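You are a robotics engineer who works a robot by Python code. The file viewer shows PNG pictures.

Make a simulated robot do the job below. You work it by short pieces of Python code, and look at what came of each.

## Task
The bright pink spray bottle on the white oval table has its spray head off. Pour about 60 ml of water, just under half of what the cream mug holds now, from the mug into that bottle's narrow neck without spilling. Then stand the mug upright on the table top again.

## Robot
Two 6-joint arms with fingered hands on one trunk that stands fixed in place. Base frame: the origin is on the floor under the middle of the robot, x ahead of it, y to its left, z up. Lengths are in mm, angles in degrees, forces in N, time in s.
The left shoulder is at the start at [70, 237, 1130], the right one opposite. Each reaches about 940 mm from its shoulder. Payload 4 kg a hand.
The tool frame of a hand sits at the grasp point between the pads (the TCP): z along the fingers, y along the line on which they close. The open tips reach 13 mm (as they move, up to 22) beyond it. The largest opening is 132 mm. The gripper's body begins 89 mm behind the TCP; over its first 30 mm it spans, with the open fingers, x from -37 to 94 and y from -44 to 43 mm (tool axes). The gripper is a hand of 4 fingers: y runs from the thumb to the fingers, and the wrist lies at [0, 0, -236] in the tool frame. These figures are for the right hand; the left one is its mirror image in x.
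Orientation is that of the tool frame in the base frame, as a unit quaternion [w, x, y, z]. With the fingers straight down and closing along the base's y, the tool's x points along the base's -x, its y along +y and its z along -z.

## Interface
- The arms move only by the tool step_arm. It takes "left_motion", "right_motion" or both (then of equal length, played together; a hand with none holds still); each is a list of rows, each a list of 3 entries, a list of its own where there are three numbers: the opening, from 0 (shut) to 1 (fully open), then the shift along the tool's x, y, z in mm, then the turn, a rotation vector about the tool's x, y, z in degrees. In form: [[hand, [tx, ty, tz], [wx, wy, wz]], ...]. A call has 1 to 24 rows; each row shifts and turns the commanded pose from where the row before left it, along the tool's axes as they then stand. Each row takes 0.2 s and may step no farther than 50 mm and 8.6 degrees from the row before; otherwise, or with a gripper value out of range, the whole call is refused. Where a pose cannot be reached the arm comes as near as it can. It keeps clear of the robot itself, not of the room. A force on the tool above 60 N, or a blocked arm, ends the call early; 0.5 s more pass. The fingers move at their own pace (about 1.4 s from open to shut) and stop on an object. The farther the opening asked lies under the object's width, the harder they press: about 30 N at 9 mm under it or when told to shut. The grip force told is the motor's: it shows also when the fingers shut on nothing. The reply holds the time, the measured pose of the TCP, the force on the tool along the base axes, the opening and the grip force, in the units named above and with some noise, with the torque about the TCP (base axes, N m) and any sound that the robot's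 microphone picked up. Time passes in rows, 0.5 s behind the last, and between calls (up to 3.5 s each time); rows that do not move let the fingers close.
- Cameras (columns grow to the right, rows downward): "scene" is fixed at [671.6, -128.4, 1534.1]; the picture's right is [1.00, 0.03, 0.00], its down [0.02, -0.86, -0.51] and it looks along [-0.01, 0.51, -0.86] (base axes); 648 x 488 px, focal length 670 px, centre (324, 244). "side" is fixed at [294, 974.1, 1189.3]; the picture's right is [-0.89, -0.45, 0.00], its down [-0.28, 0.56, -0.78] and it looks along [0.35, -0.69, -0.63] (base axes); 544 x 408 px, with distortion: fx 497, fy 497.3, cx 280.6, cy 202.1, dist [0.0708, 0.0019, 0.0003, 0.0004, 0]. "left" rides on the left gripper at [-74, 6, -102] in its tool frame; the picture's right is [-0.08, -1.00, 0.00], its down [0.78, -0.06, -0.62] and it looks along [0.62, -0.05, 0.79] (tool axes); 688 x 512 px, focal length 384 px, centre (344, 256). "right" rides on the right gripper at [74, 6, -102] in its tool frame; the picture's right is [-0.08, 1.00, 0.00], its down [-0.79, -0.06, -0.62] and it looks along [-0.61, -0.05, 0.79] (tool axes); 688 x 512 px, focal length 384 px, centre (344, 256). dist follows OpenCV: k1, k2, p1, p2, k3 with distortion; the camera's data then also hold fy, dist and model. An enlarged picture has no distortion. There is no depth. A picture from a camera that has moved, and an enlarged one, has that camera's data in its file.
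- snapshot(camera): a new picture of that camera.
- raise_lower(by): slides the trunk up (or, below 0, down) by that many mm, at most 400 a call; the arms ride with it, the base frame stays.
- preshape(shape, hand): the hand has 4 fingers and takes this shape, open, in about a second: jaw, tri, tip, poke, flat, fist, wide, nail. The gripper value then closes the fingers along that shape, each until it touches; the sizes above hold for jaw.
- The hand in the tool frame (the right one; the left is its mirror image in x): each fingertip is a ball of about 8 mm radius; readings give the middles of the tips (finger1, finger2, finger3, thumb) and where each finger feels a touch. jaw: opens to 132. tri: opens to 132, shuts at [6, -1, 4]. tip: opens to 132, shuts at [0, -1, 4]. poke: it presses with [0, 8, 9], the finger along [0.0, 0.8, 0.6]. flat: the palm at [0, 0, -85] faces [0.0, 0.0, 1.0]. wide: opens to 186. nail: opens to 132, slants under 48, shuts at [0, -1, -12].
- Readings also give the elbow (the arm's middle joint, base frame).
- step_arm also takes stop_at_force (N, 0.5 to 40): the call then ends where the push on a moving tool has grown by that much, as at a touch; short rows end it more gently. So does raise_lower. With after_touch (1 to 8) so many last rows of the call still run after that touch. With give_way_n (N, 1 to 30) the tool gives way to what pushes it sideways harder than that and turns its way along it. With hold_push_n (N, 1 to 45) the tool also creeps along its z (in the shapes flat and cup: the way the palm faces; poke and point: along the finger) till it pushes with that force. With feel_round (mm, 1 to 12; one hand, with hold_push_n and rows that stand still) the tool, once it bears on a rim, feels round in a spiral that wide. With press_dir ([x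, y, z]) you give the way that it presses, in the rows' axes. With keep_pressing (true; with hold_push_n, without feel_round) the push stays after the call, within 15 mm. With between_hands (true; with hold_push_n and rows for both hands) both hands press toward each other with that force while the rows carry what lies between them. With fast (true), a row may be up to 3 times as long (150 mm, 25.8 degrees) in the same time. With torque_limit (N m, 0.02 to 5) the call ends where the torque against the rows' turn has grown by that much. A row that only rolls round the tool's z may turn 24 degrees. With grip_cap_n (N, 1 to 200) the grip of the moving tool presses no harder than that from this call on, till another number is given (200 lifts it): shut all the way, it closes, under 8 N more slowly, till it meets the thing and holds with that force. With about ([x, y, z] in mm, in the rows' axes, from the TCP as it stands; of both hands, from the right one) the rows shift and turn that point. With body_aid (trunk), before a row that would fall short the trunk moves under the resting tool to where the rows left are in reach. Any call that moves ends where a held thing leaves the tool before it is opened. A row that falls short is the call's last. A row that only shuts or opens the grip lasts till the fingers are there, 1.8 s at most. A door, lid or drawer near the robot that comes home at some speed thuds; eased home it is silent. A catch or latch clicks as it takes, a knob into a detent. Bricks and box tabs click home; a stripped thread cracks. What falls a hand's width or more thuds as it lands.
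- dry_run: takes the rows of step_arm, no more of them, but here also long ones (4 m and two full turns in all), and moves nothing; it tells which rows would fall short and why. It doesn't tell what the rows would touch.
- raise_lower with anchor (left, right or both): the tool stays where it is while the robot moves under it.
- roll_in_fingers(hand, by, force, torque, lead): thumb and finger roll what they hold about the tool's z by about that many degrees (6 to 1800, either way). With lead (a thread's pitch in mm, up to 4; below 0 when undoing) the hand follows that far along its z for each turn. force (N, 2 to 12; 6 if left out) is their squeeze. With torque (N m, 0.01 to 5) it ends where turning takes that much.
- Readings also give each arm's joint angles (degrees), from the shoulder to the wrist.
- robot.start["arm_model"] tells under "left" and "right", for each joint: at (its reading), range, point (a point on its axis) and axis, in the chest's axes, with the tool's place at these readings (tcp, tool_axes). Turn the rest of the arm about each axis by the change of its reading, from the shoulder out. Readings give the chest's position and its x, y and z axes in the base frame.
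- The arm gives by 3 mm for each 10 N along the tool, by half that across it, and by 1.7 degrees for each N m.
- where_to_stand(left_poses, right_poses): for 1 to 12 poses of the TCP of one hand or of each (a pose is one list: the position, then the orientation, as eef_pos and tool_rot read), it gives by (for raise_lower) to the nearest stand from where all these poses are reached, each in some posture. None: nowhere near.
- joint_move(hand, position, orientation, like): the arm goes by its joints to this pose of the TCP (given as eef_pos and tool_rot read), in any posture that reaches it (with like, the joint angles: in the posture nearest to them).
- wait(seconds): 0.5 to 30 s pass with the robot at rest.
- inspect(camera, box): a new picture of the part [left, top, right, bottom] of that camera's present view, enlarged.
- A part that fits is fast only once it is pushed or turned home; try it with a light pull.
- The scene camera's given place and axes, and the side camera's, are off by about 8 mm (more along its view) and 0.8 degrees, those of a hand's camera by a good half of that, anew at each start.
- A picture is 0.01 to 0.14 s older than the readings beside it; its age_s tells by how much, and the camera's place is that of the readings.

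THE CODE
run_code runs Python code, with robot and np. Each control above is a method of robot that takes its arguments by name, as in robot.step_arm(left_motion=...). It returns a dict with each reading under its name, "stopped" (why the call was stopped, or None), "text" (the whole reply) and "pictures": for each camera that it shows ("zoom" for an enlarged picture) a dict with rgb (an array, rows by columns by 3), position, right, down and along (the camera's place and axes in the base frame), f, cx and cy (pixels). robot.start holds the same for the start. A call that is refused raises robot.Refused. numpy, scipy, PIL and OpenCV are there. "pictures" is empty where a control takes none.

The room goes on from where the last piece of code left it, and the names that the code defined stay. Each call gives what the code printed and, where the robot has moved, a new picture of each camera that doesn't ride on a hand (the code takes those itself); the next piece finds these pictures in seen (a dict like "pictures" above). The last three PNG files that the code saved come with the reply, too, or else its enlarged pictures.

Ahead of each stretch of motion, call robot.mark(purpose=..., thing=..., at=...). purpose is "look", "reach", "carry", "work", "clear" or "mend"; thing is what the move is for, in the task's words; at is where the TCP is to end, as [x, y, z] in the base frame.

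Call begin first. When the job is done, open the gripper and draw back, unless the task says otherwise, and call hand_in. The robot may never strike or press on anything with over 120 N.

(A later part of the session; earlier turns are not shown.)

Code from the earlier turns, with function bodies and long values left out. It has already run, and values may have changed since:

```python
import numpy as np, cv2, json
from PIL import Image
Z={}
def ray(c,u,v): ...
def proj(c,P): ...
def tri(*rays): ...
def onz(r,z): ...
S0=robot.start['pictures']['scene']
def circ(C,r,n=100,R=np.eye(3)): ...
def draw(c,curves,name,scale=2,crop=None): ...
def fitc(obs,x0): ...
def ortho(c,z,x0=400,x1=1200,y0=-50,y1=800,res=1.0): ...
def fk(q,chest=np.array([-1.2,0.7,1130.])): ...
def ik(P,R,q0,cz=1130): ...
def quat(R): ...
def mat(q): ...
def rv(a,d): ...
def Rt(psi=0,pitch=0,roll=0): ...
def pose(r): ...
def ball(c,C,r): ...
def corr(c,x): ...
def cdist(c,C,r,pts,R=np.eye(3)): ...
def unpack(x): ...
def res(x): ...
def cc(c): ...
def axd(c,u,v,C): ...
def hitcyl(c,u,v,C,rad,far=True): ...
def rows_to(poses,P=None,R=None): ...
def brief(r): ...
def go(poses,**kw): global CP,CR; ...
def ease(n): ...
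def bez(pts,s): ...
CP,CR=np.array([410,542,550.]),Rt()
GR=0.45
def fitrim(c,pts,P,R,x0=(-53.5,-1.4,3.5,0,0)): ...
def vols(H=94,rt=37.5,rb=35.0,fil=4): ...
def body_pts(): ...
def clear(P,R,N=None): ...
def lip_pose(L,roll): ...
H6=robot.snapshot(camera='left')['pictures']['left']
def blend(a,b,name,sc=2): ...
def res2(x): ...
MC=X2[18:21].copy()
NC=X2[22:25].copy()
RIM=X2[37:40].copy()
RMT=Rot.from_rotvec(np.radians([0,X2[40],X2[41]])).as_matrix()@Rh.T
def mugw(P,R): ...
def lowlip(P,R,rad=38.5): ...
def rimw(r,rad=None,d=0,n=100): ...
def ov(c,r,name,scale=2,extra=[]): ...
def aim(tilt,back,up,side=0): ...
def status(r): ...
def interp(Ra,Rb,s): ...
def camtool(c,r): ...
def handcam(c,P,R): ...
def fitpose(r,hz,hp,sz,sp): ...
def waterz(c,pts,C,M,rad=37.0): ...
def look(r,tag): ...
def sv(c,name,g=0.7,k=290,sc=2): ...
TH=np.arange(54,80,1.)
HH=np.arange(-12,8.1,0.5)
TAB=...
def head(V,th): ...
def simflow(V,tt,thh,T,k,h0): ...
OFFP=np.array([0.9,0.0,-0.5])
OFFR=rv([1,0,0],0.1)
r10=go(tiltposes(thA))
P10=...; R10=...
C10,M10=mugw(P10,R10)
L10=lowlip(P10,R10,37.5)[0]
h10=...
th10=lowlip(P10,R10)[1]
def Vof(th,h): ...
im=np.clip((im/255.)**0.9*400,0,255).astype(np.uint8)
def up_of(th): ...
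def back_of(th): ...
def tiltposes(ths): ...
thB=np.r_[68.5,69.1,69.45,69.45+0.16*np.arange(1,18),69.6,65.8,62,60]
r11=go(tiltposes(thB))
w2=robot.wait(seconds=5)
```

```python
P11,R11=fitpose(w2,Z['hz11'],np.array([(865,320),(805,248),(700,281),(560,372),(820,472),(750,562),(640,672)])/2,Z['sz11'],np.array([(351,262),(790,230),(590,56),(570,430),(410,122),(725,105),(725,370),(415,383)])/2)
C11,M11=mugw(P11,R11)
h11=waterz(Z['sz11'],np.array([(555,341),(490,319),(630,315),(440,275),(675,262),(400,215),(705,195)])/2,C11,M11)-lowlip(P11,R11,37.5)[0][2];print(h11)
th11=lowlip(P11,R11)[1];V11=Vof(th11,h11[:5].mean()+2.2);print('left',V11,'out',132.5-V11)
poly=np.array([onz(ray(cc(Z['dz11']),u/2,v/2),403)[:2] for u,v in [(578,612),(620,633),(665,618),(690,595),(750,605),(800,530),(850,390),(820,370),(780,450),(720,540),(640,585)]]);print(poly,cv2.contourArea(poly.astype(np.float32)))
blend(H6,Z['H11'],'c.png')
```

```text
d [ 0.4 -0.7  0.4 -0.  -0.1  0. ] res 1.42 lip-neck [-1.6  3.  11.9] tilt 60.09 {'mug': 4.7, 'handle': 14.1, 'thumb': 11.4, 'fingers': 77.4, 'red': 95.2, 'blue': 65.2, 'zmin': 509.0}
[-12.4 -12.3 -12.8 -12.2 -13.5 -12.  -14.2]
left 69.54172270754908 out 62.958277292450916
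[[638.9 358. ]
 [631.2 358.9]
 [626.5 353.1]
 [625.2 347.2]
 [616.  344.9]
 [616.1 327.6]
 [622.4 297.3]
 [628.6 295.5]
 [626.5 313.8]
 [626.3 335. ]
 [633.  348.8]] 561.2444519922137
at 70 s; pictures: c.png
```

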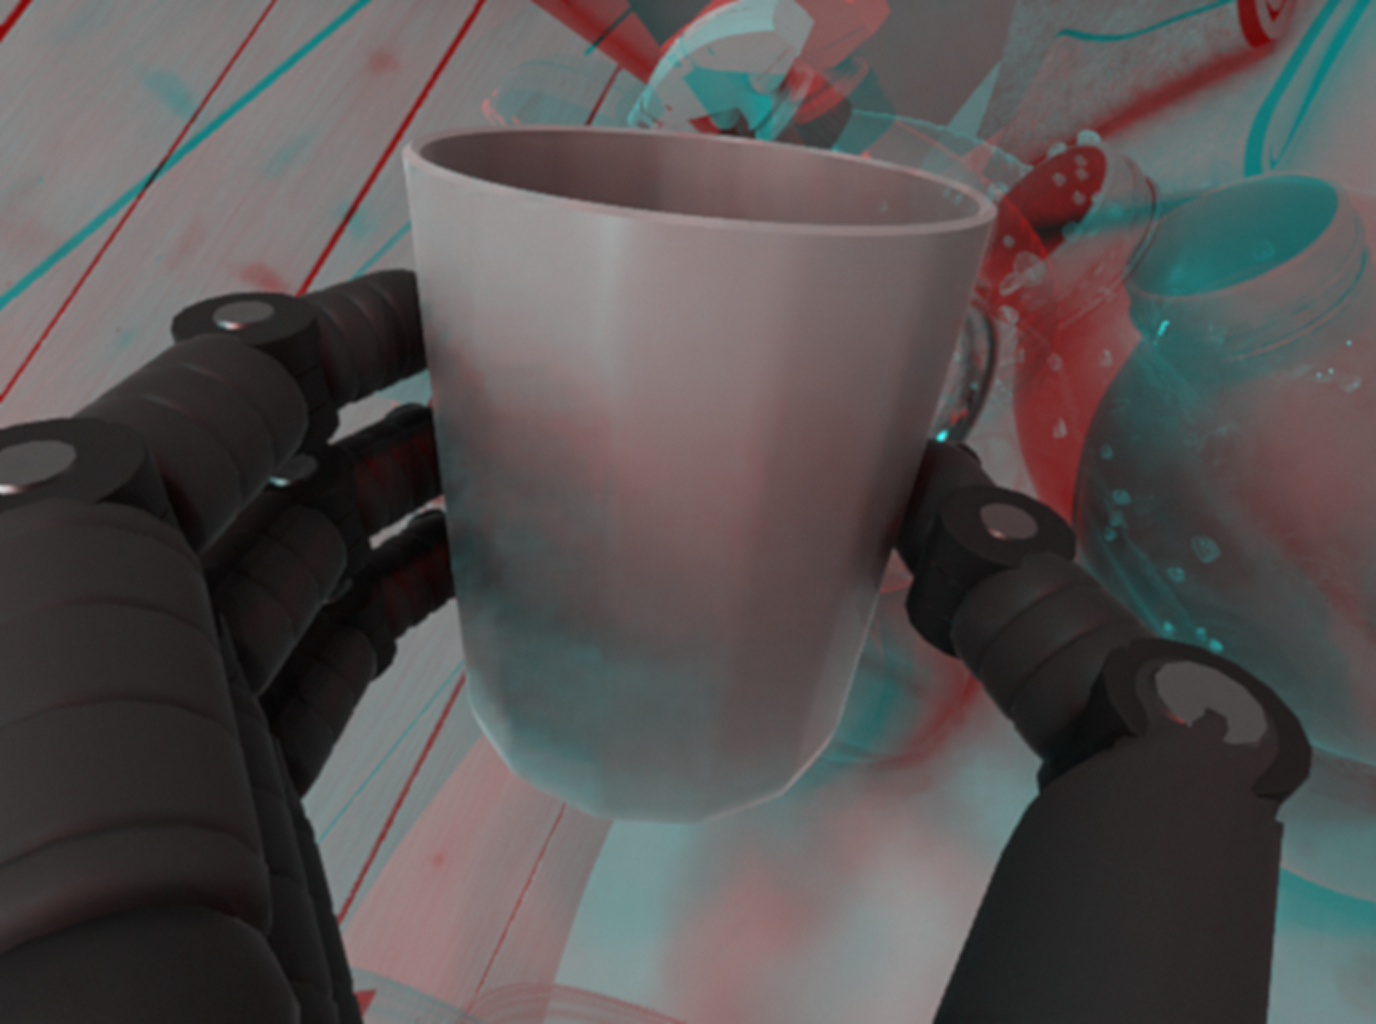

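```python
Rup=RMT.T.copy()
SPOT=np.array([517,533,MC[2]])
Pdown=SPOT-Rup@RIM;Pab=Pdown+[0,0,50];print(Pdown,Pab)
backp=[]
for s in ease(22):
    p=bez([CP,CP+[-12,55,18],[535,490,560],Pab],s);k=np.clip(s/0.7,0,1);k=1-(1-k)**1.3
    backp.append((GR,p,interp(CR,Rup,k)))
for _,p,R in backp[::2]+[backp[-1]]: print(p,round(lowlip(p,R)[1]) if lowlip(p,R)[1]>0.1 else 0,clear(p+OFFP,R),ik(p,R,[-2,22,0,70,3,25,80],1040)[0])
print(ik(Pdown,Rup,[-2,22,0,50,3,45,110],995))
print(robot.dry_run(left_motion=rows_to(backp)[0])['text'])
```

```text
[509.8 534.1 457.3] [509.8 534.1 507.3]
[643.7 394.6 575.7] 59 {'mug': 4.9, 'handle': 14.6, 'thumb': 11.4, 'fingers': 77.7, 'red': 94.0, 'blue': 63.9, 'zmin': 508.0} [-1.6 19.1  0.  74.1  1.6 17.4 49.2]
[641.4 401.9 577.8] 54 {'mug': 13.7, 'handle': 17.1, 'thumb': 17.5, 'fingers': 86.6, 'red': 86.5, 'blue': 63.6, 'zmin': 512.3} [-1.8 20.   0.  73.9  1.7 18.4 55. ]
[635.1 414.7 579.9] 46 {'mug': 29.6, 'handle': 20.0, 'thumb': 28.9, 'fingers': 102.3, 'red': 74.0, 'blue': 66.6, 'zmin': 513.4} [-2.4 21.7  0.  73.4  2.5 20.3 64.5]
[622.8 431.  580. ] 35 {'mug': 50.7, 'handle': 23.5, 'thumb': 44.9, 'fingers': 122.7, 'red': 58.6, 'blue': 76.1, 'zmin': 512.3} [-3.7 23.7  0.  72.7  4.5 23.3 75.5]
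[604.4 449.2 576.1] 23 {'mug': 73.5, 'handle': 30.9, 'thumb': 65.3, 'fingers': 141.5, 'red': 41.4, 'blue': 91.8, 'zmin': 510.0} [-5.6 25.6  0.  71.5  7.3 27.3 86.8]
[581.8 468.  567.9] 12 {'mug': 89.4, 'handle': 45.2, 'thumb': 88.4, 'fingers': 156.6, 'red': 30.2, 'blue': 110.7, 'zmin': 505.8} [-7.6 27.3  0.  69.5  9.8 32.1 97.4]
[558.4 486.1 555.7] 3 {'mug': 106.2, 'handle': 63.8, 'thumb': 112.3, 'fingers': 174.4, 'red': 30.5, 'blue': 132.3, 'zmin': 498.6} [ -9.1  28.4   0.   66.4  11.3  37.2 106.6]
[538.  502.7 541.4] 0 {'mug': 126.6, 'handle': 81.2, 'thumb': 132.5, 'fingers': 193.6, 'red': 23.9, 'blue': 144.9, 'zmin': 486.0} [ -9.7  29.1   0.   62.3  11.3  41.9 110.5]
[523.1 516.8 527. ] 0 {'mug': 145.5, 'handle': 96.0, 'thumb': 149.3, 'fingers': 210.5, 'red': 21.8, 'blue': 155.8, 'zmin': 471.6} [ -9.2  29.4   0.   57.4  10.2  46.2 112.3]
[514.1 527.4 515.1] 0 {'mug': 158.5, 'handle': 107.0, 'thumb': 160.5, 'fingers': 222.9, 'red': 21.0, 'blue': 163.0, 'zmin': 459.8} [ -7.8  29.3   0.   52.4   8.7  49.8 113.8]
[510.2 533.3 508.2] 0 {'mug': 165.4, 'handle': 112.6, 'thumb': 166.0, 'fingers': 229.4, 'red': 20.5, 'blue': 166.2, 'zmin': 452.8} [ -6.6  29.2   0.   49.    7.7  52.  114.7]
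[509.8 534.1 507.3] 0 {'mug': 166.3, 'handle': 113.3, 'thumb': 166.7, 'fingers': 230.3, 'red': 20.4, 'blue': 166.6, 'zmin': 451.9} [ -6.4  29.2   0.   48.5   7.5  52.4 114.8]
(array([ -5.3,  28.7,   0. ,  46.4,   6.7,  53.5, 115.1]), np.float64(2.7683931285444085e-13))
every row is in reach
left fingertips at the last pose, as now bent (base frame): [[512.0, 577.0, 531.0], [515.0, 575.0, 508.0], [517.0, 575.0, 485.0], [513.0, 490.0, 509.0]]
at 70 s; pictures: scene, side
```

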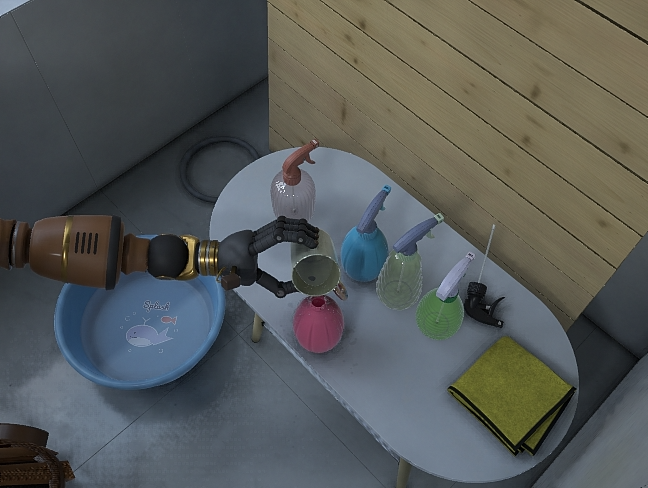

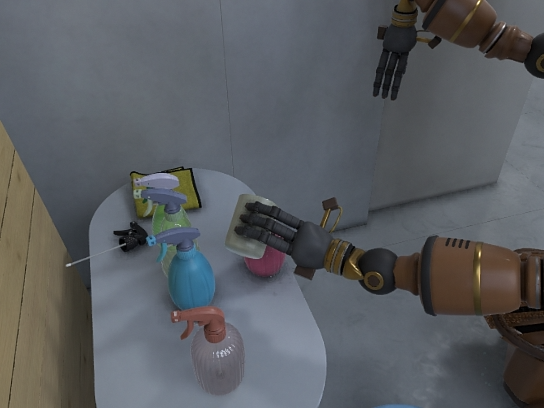

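```python
robot.mark(purpose='carry',thing='cream mug',at=[float(v) for v in Pdown])
r12=go(backp)
H12=robot.snapshot(camera='left')['pictures']['left']
Z['s12']=robot.inspect(camera='scene',box=[180,150,324,258])['pictures']['zoom']
Z['d12']=robot.inspect(camera='side',box=[215,275,365,388])['pictures']['zoom']
blend(H6,H12,'a.png');ov(Z['s12'],r12,'b.png');ov(Z['d12'],r12,'c.png');
```

```text
t 75.0 stopped None pos [508.5 533.  506.6] err [-1.3 -1.1 -0.7] roterr [0.19, -0.17, 0.25] F [0.3, 0.3, -1.5] T [0.01, 0.0, 0.0] w 67.3 g 26.4 q [-6.8, 29.3, 0.0, 48.9, 8.1, 52.5, 114.2]
at 75 s; pictures: scene, side, a.png, b.png, c.png
```

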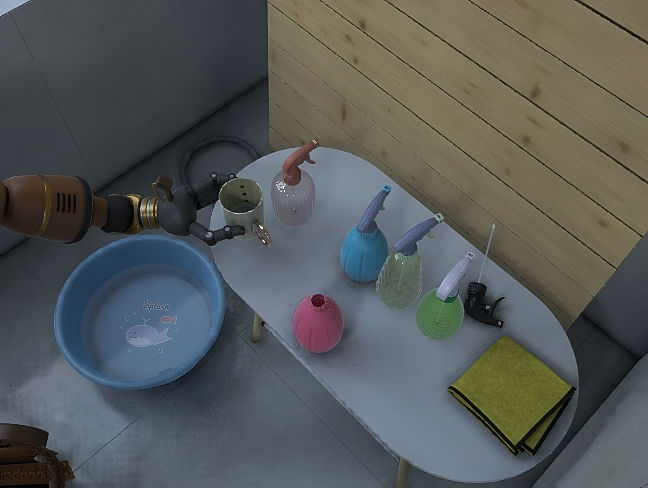

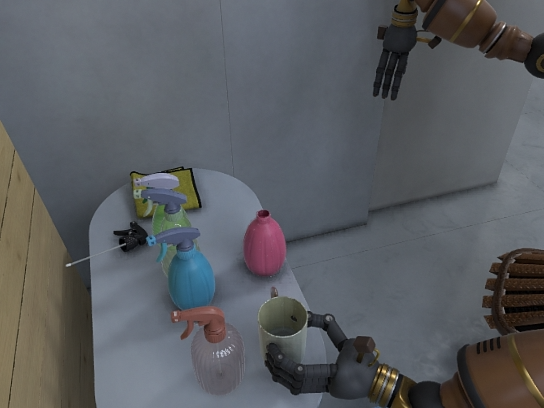

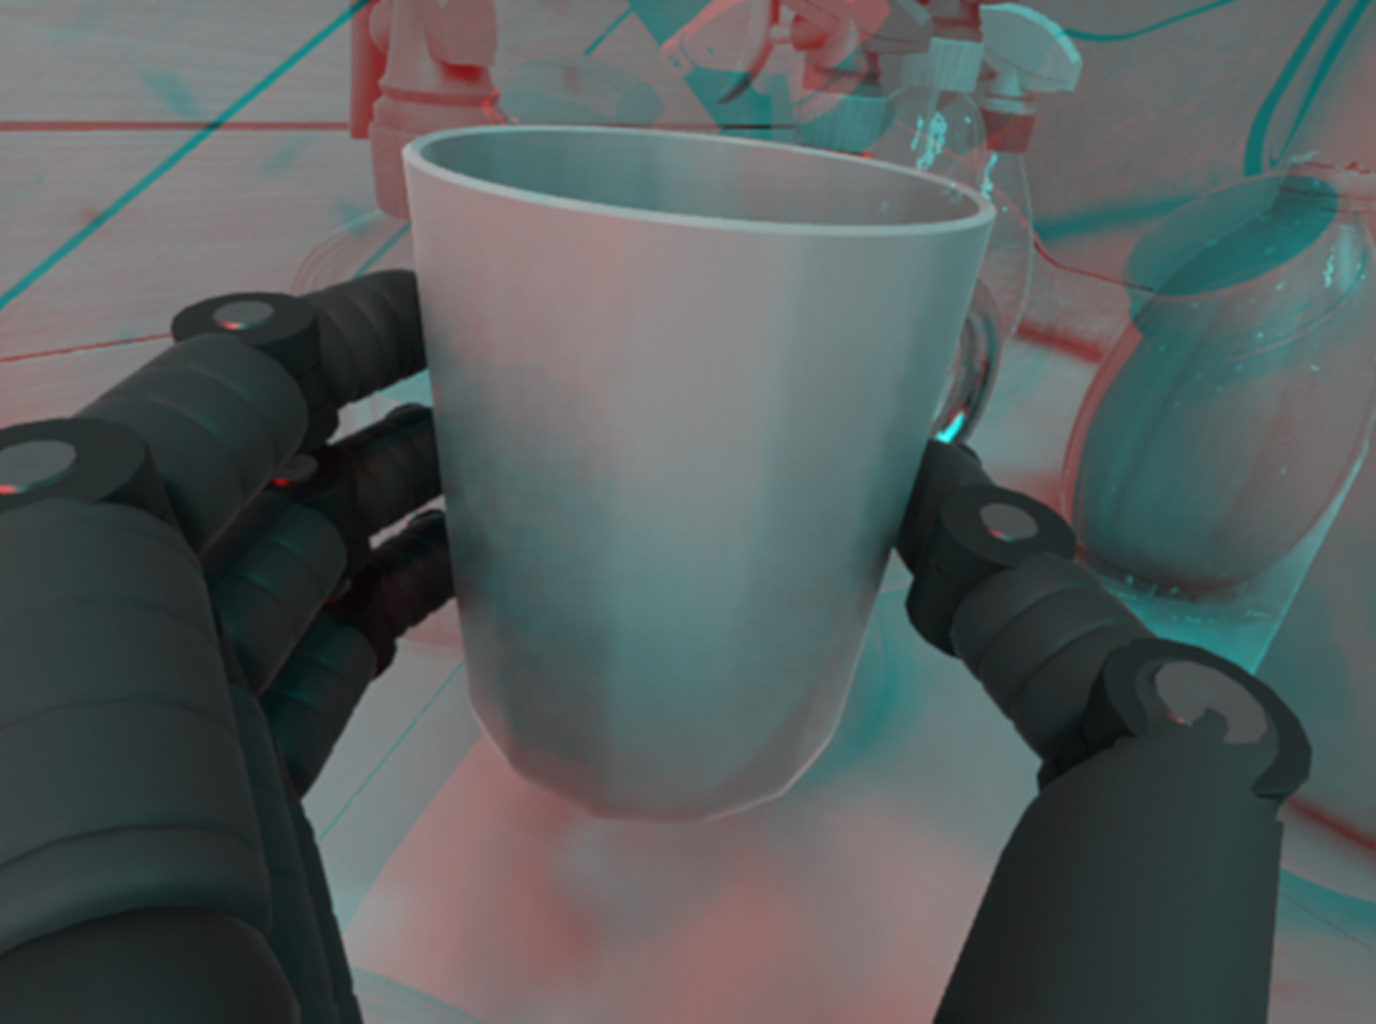

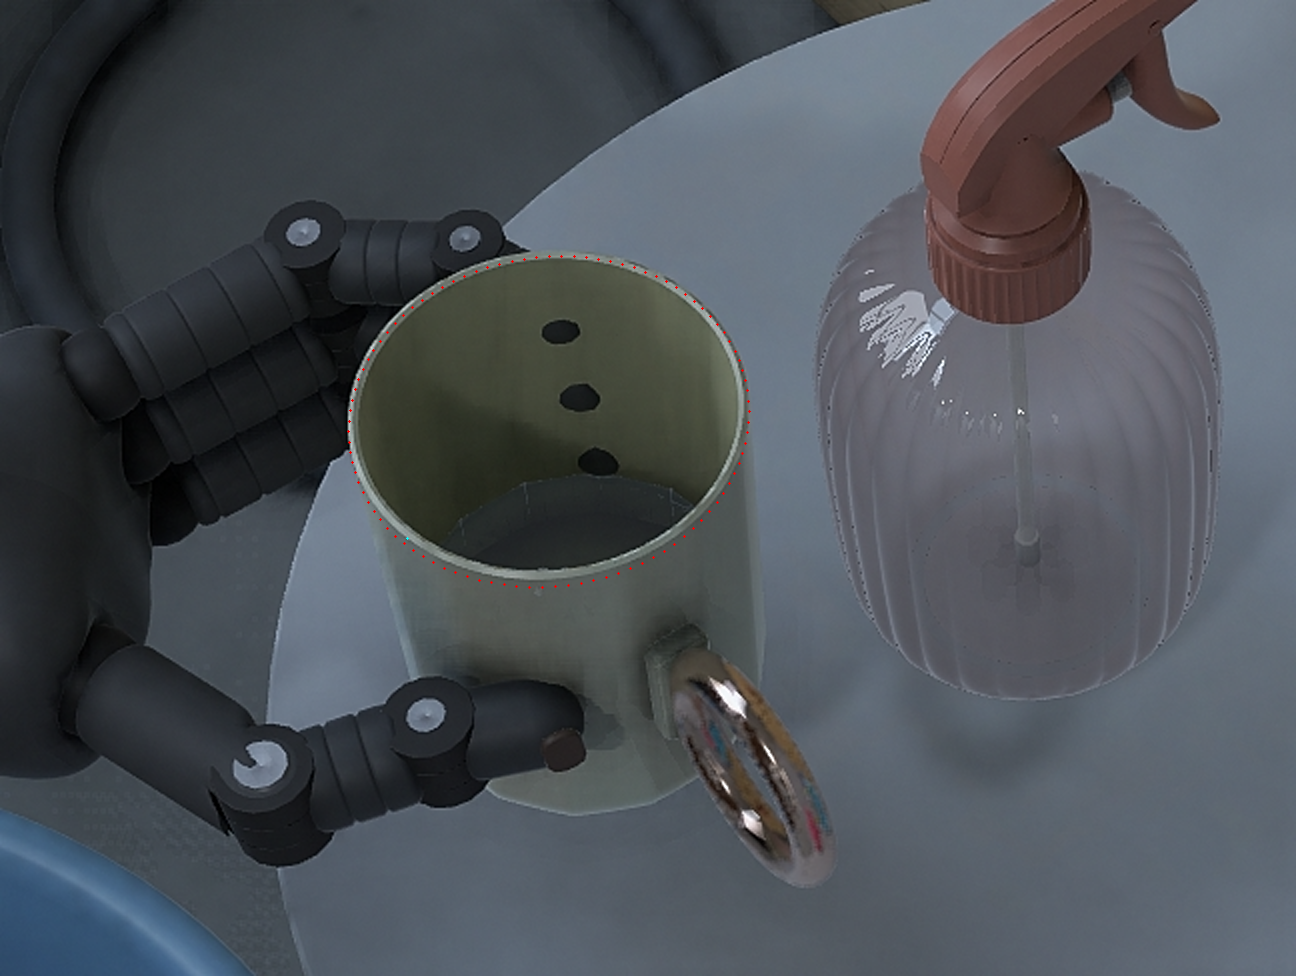

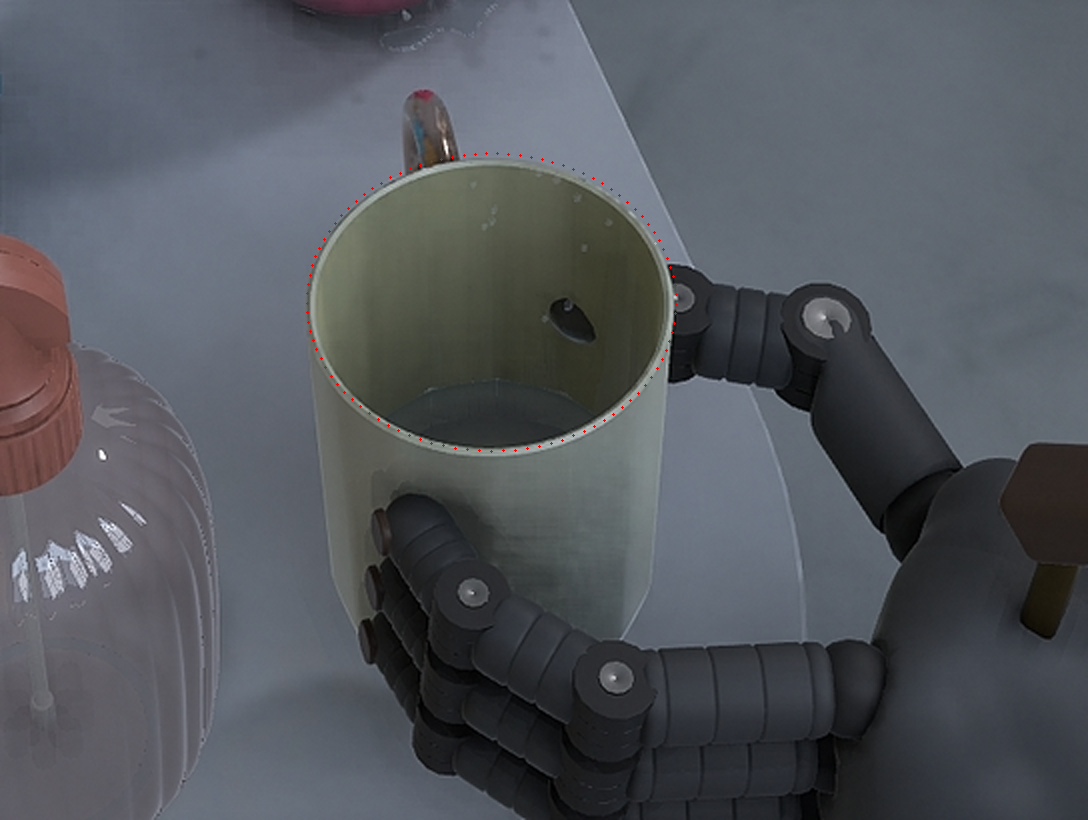

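```python
r13=robot.raise_lower(by=-43);CP=CP+[0,0,-43];brief(r13)
print('rim',mugw(*pose(r13))[0])
assert r13['stopped'] is None and r13['left_wrist_force'][2]<1.0
r14=go([(GR,CP+[0,0,-d],CR) for d in [1.5,3,4,5,5.8,6.6,7.4,8.2,9,9.8,10.6,11.4]],stop_at_force=2.5)
print(r14['text'].split('right_eef')[0]);print('rim',mugw(*pose(r14))[0])
```

```text
t 76.1 stopped None pos [509.7 534.7 465.7] err [-0.1  0.6  1.4] roterr [0.19, -0.17, 0.25] F [0.2, 0.7, -1.0] T [-0.01, 0.03, -0.01] w 67.3 g 26.8 q [-7.0, 29.4, 0.0, 49.3, 8.3, 52.2, 114.2]
rim [516.8 533.5 514.4]
t 78.4 stopped stopped in row 9 (left hand): the force on the tool changed by as much as was asked; the commanded pose now lies on the row's line, as far along as the tool got pos [509.5 533.3 458.3] err [-0.3 -0.8  5.4] roterr [0.2, -0.17, 0.09] F [0.3, -0.7, -1.0] T [0.01, 0.02, -0.02] w 67.4 g 27.0 q [-5.5, 28.7, 0.0, 46.5, 7.2, 53.7, 114.5]
t: 78.4
left_eef_pos: [509.5, 533.3, 458.3]
left_tool_rot: [0.743, -0.004, 0.669, -0.003]
left_wrist_force: [0.3, -0.7, -1.0]
left_ft_torque: [0.01, 0.02, -0.02]
left_gripper_width: 67.4
left_grip_force: 27.0
left_shape: jaw
left_fingertips: [[-23.0, 41.6, 3.7], [0.4, 40.5, 5.2], [22.5, 41.1, 5.2], [0.9, -44.5, 3.0]]
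left_touch: [[-22.7, 37.2, 6.2], [0.1, 36.7, 4.6], [23.7, 36.7, 4.4], [-0.1, -37.5, 3.0]]
left_joint angles: [-5.5, 28.7, 0.0, 46.5, 7.2, 53.7, 114.5]
left_elbow: [70.5, 408.9, 681.0]

rim [516.6 532.1 507. ]
at 78 s; pictures: scene, side
```

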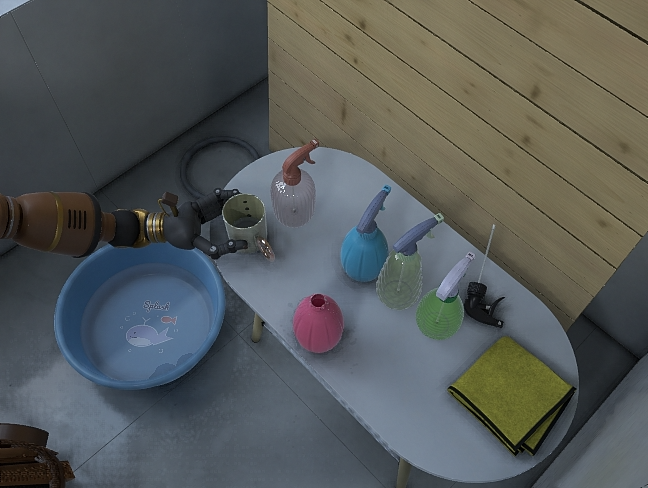

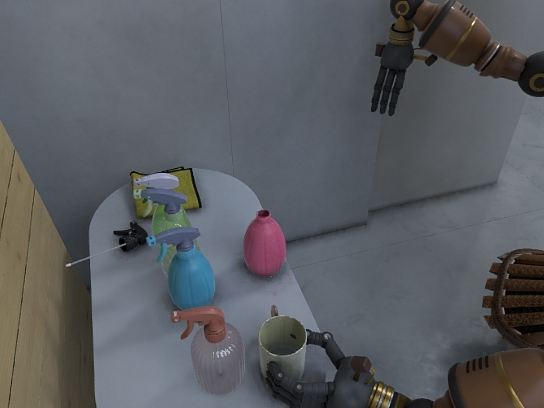

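```python
CP=pose(r14)[0].copy()
Pend=np.array([395,535,545.])
robot.mark(purpose='clear',thing='cream mug',at=[float(v) for v in Pend])
Pq=CP+[0,0,-0.8]
r15=go([(GR,Pq,CR),(0.58,Pq,CR),(0.7,Pq,CR),(0.8,Pq,CR),(0.8,Pq,CR)]+[(0.8+0.2*max(0,(s-0.5)*2),bez([Pq,Pq+[-60,0,2],[410,535,490],Pend],s),CR) for s in ease(12)])
Z['sF']=robot.inspect(camera='scene',box=[205,180,301,262])['pictures']['zoom']
Z['dF']=robot.inspect(camera='side',box=[230,300,340,395])['pictures']['zoom']
sv(Z['sF'],'a.png');sv(Z['dF'],'b.png');blend(S0,robot.snapshot(camera='scene')['pictures']['scene'],'c.png')
```

```text
t 83.7 stopped None pos [395.9 535.4 545.6] err [0.9 0.4 0.6] roterr [0.13, 0.08, -0.16] F [0.4, 0.0, 0.2] T [0.02, 0.03, -0.05] w 131.2 g 0.0 q [-38.3, 43.4, 0.0, 82.2, 38.3, 50.0, 97.8]
at 84 s; pictures: scene, side, a.png, b.png, c.png
```

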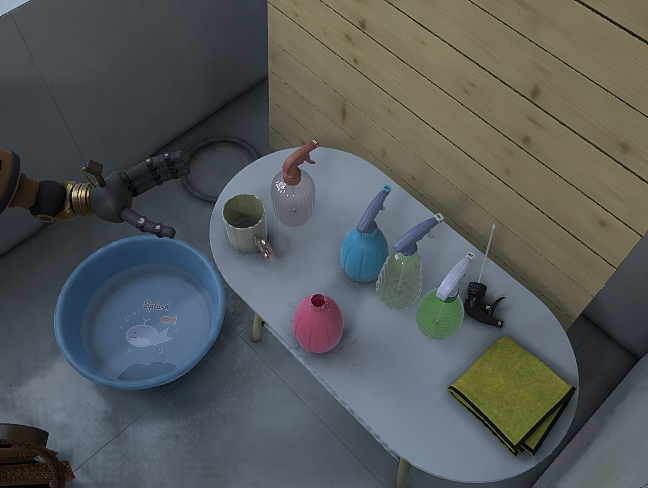

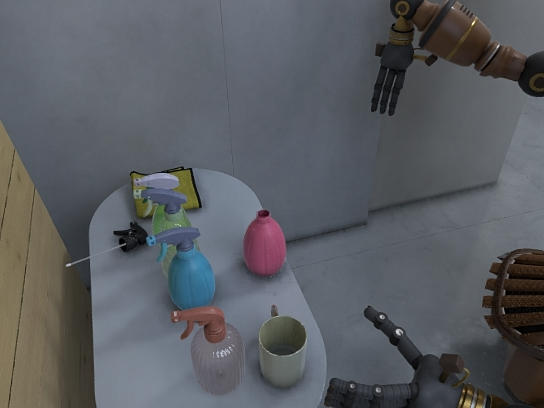

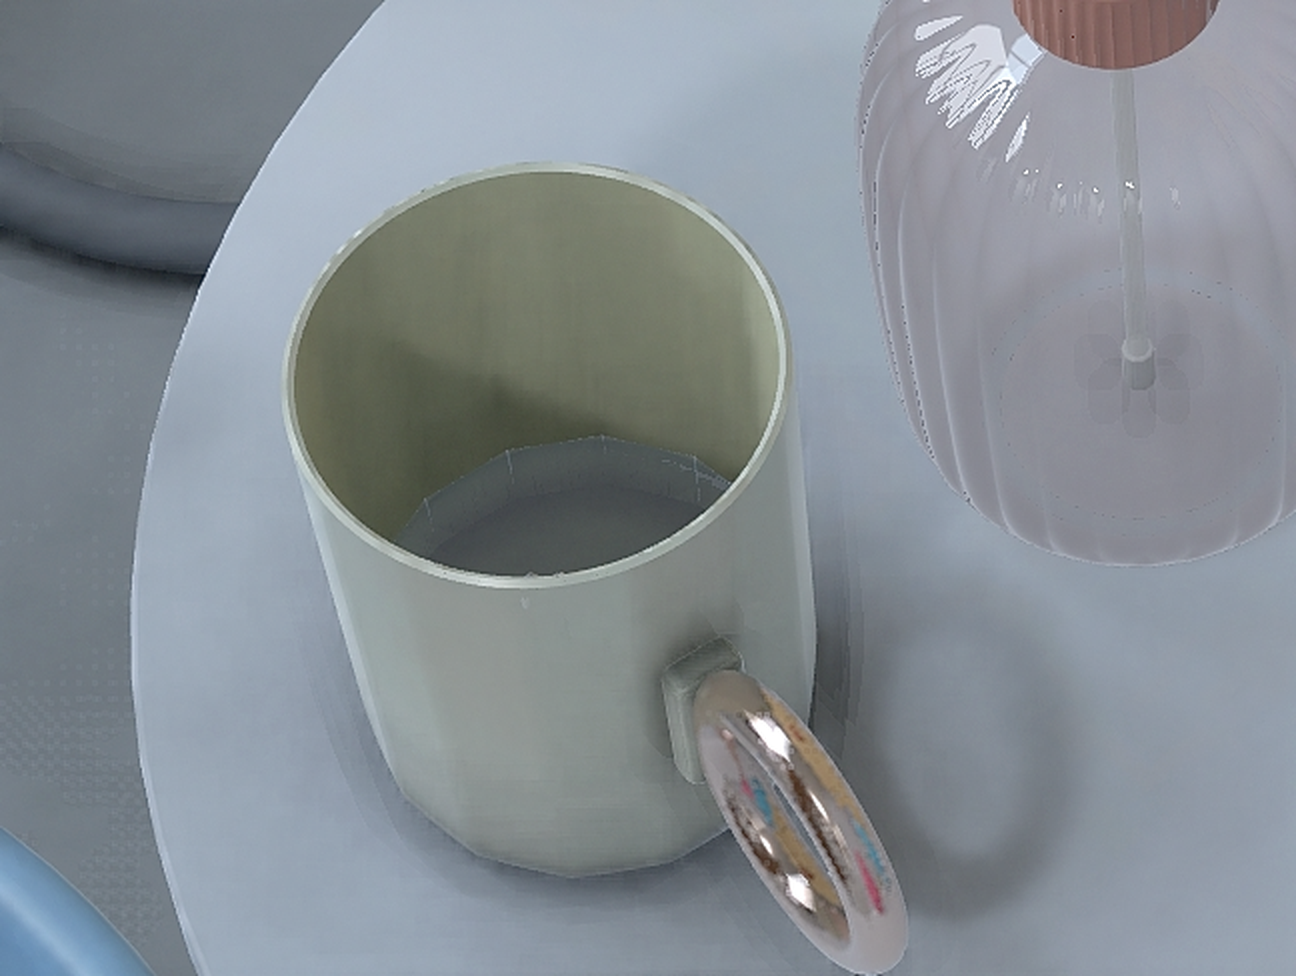

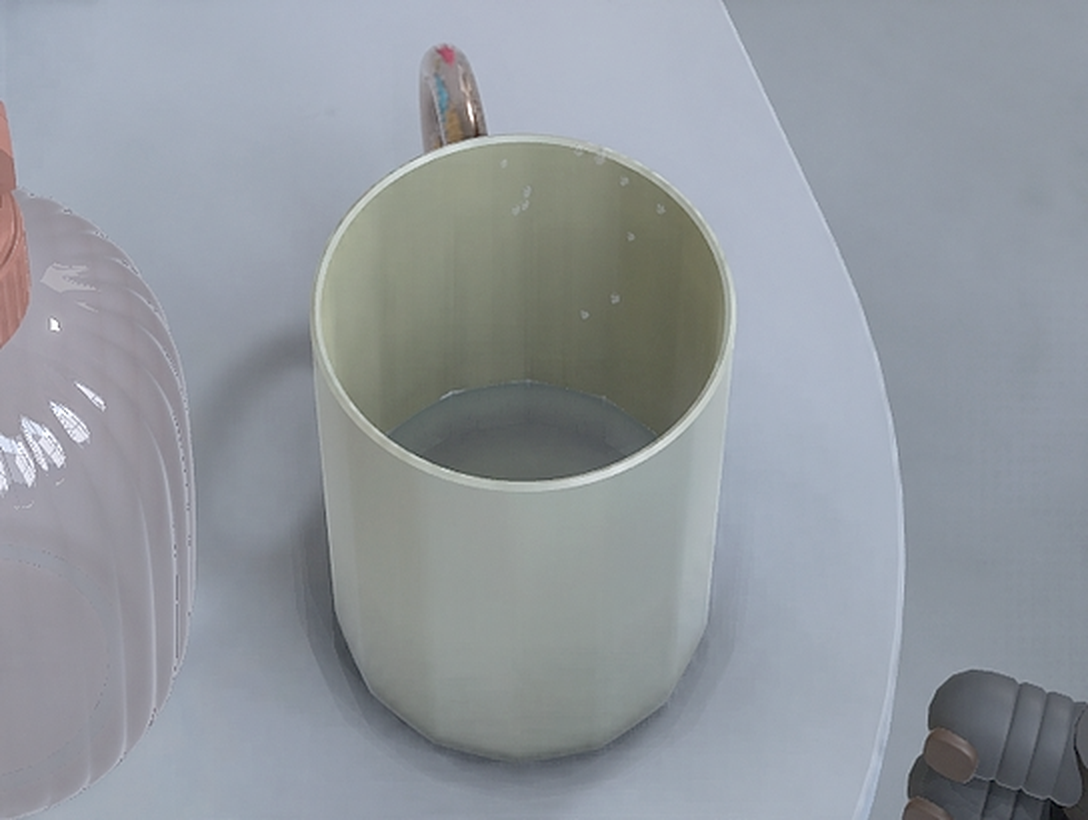

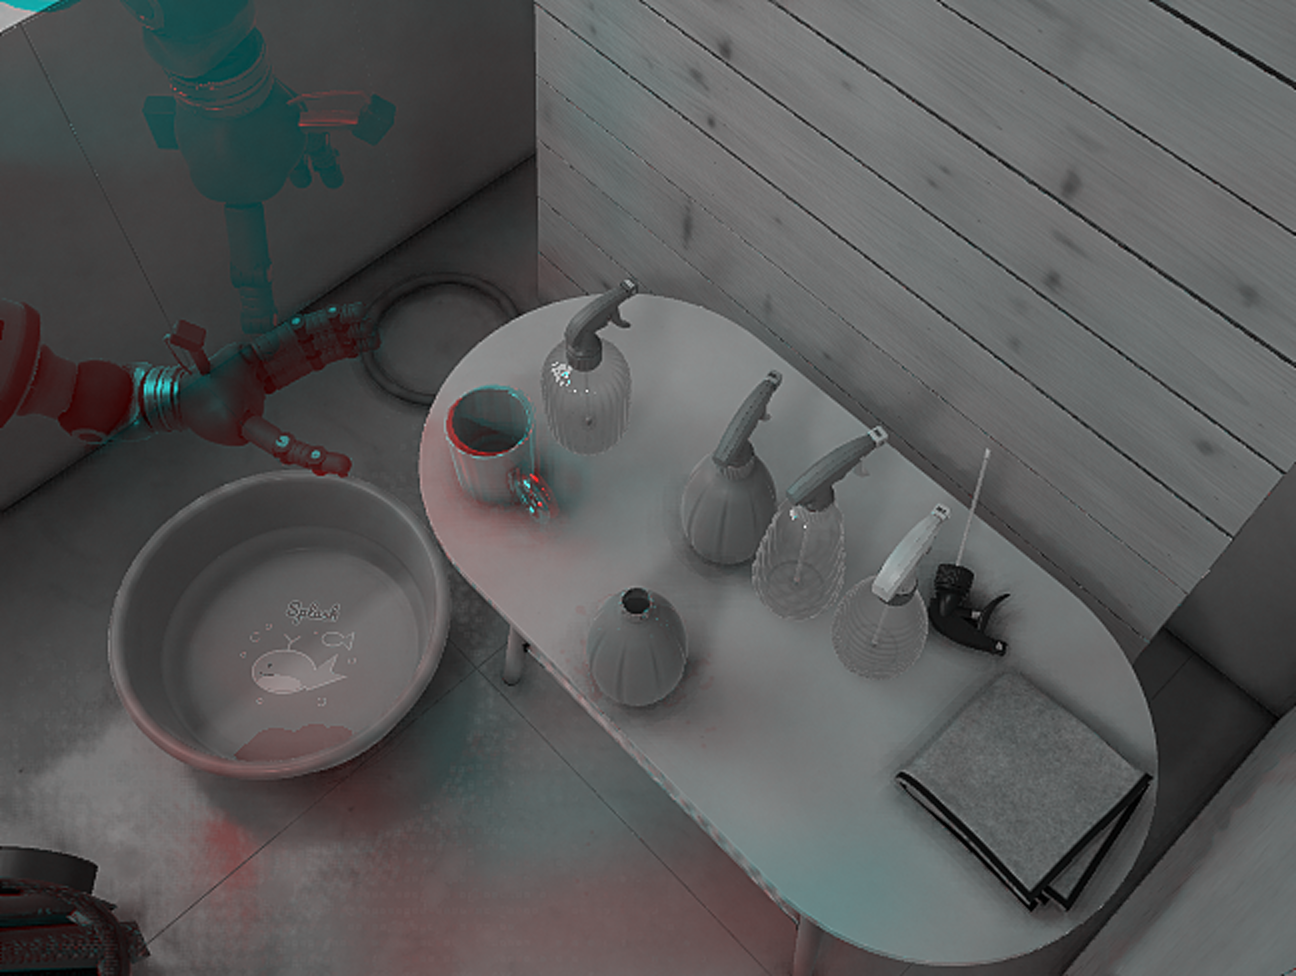

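```python
xf,ef=fitc([(cc(Z['sF']),np.array([(283,385),(793,362),(545,161),(525,588)])/2),(cc(Z['dF']),np.array([(311,315),(737,305),(520,134),(520,491)])/2)],[516,533,506,39.5]);print(xf,ef)
new=[hitcyl(c,u/2,v/2,xf[:3],36.5)[2]-xf[2] for c,u,v in [(Z['sF'],602,436),(Z['sF'],508,451),(Z['sF'],695,456),(Z['dF'],528,381),(Z['dF'],442,395),(Z['dF'],604,398)]]
old=[hitcyl(c,u/2,v/2,MC,37)[2]-MC[2] for c,u,v in [(Z['sm2'],645,408),(Z['sm2'],496,432),(Z['sm2'],785,434),(Z['dm2'],524,400),(Z['dm2'],403,424),(Z['dm2'],645,422)]]
print(np.array(old),np.array(new),(np.mean(old)-np.mean(new))*3*36.75**2/1000,'ml')
sv(robot.inspect(camera='scene',box=[262,285,382,375])['pictures']['zoom'],'a.png')
sv(robot.inspect(camera='side',box=[205,203,325,293])['pictures']['zoom'],'b.png')
sv(robot.snapshot(camera='left')['pictures']['left'],'c.png',1,255)
```

```text
[515.5 532.4 505.7  39.6] 0.25031922581169397
[-61.8 -61.1 -61.8 -59.6 -59.6 -59.7] [-75.2 -75.3 -74.9 -75.3 -74.3 -75.7] 58.86100885970064 ml
at 84 s; pictures: a.png, b.png, c.png
```

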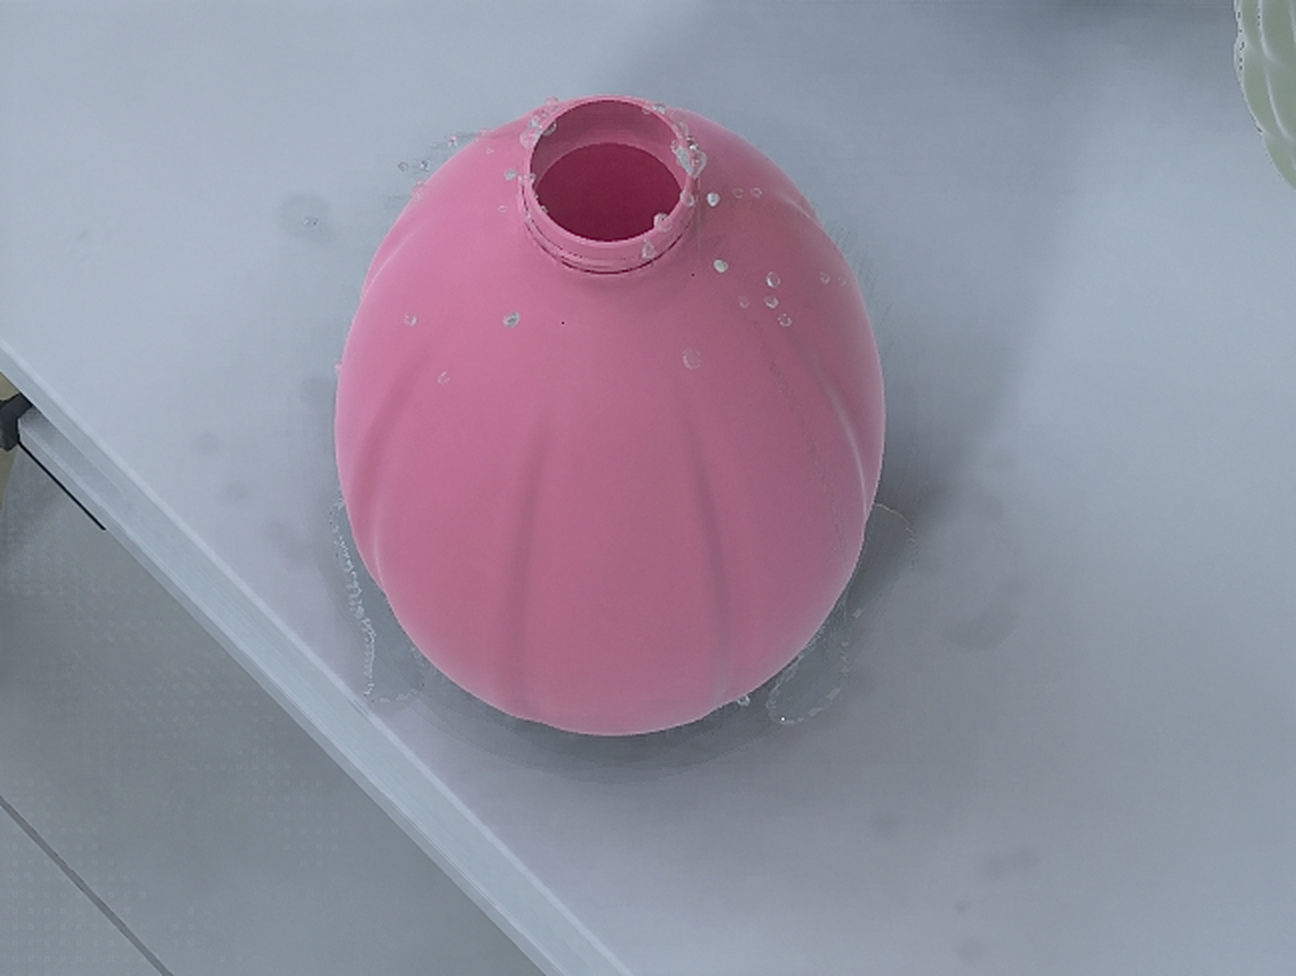

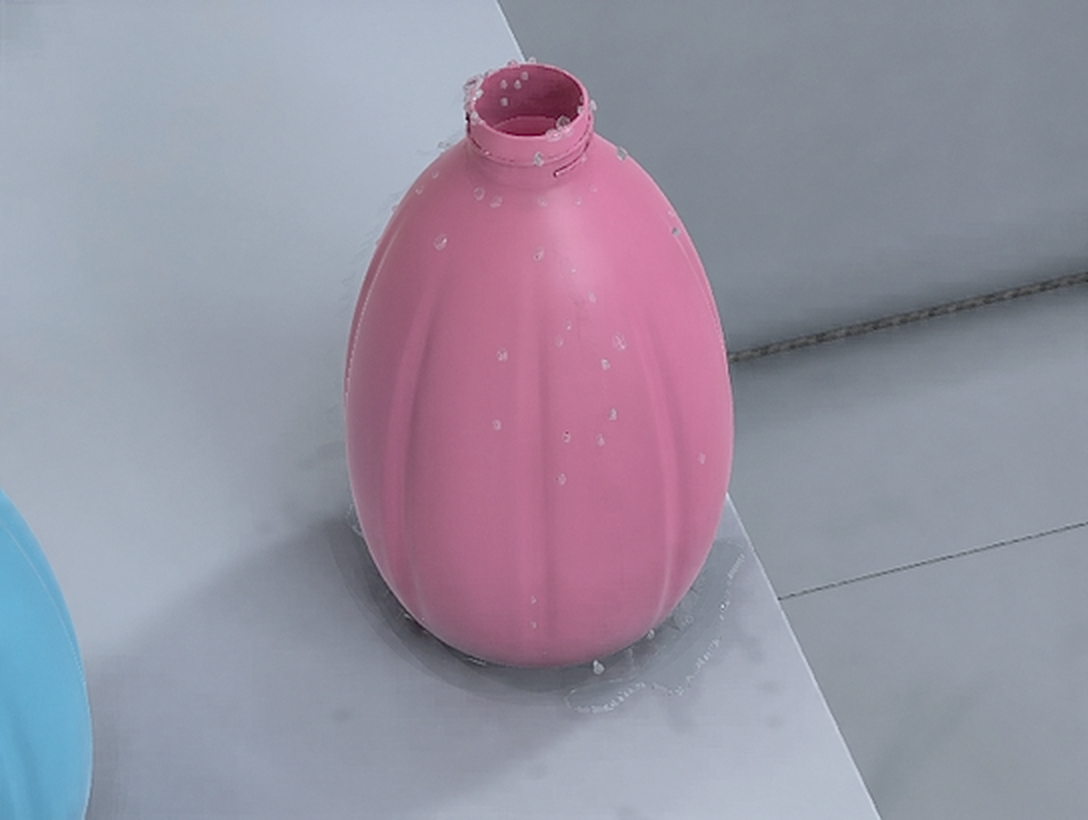

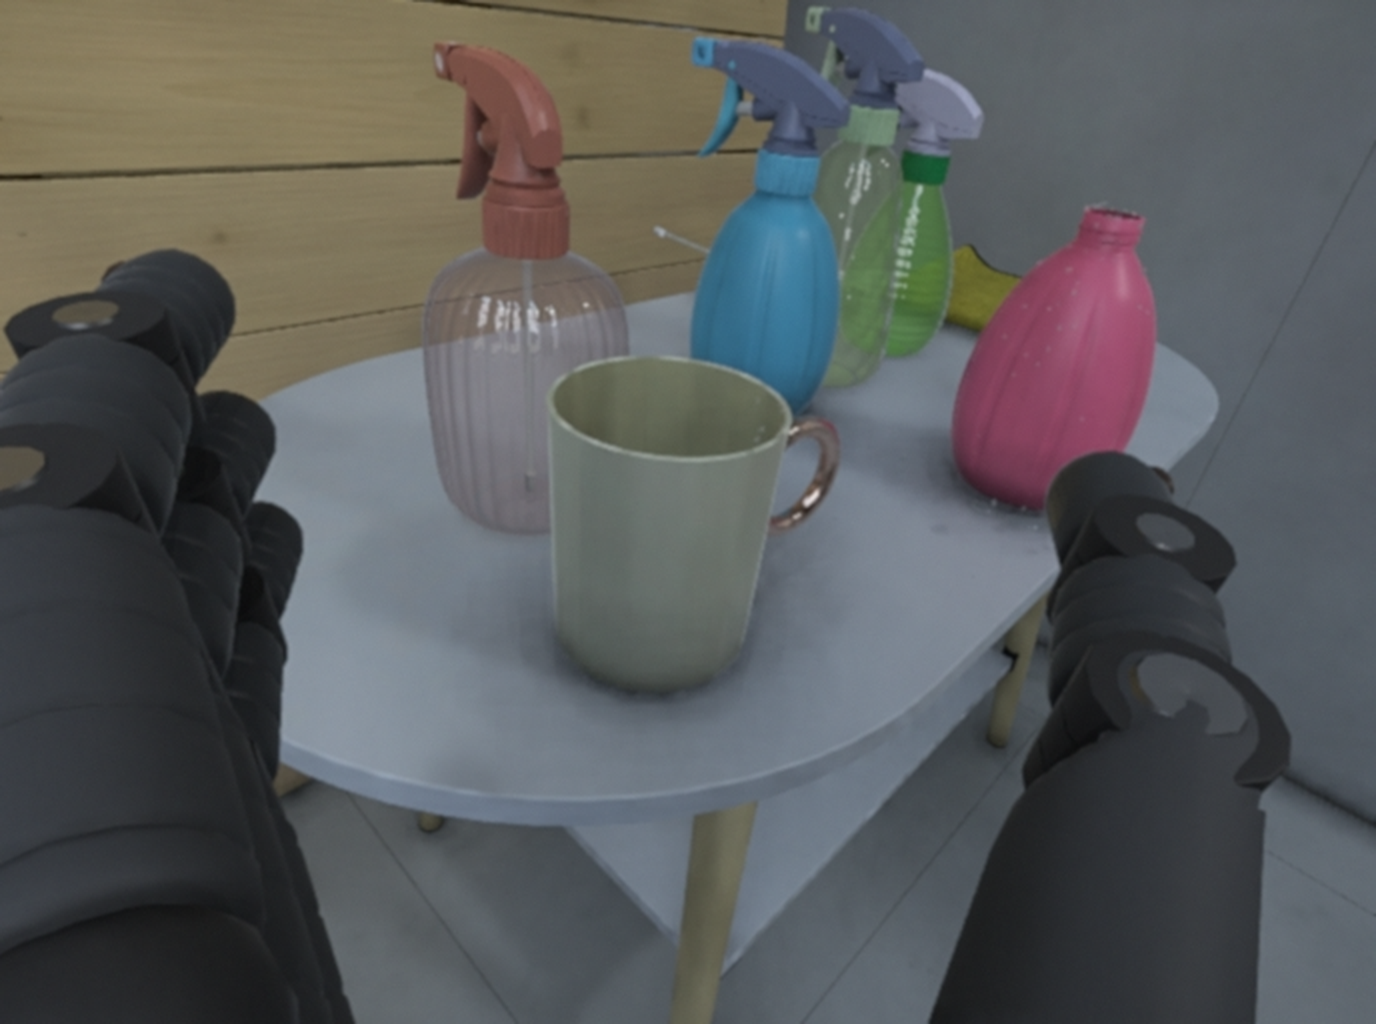

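Request:
hand_in()

```text
Handed in.
```

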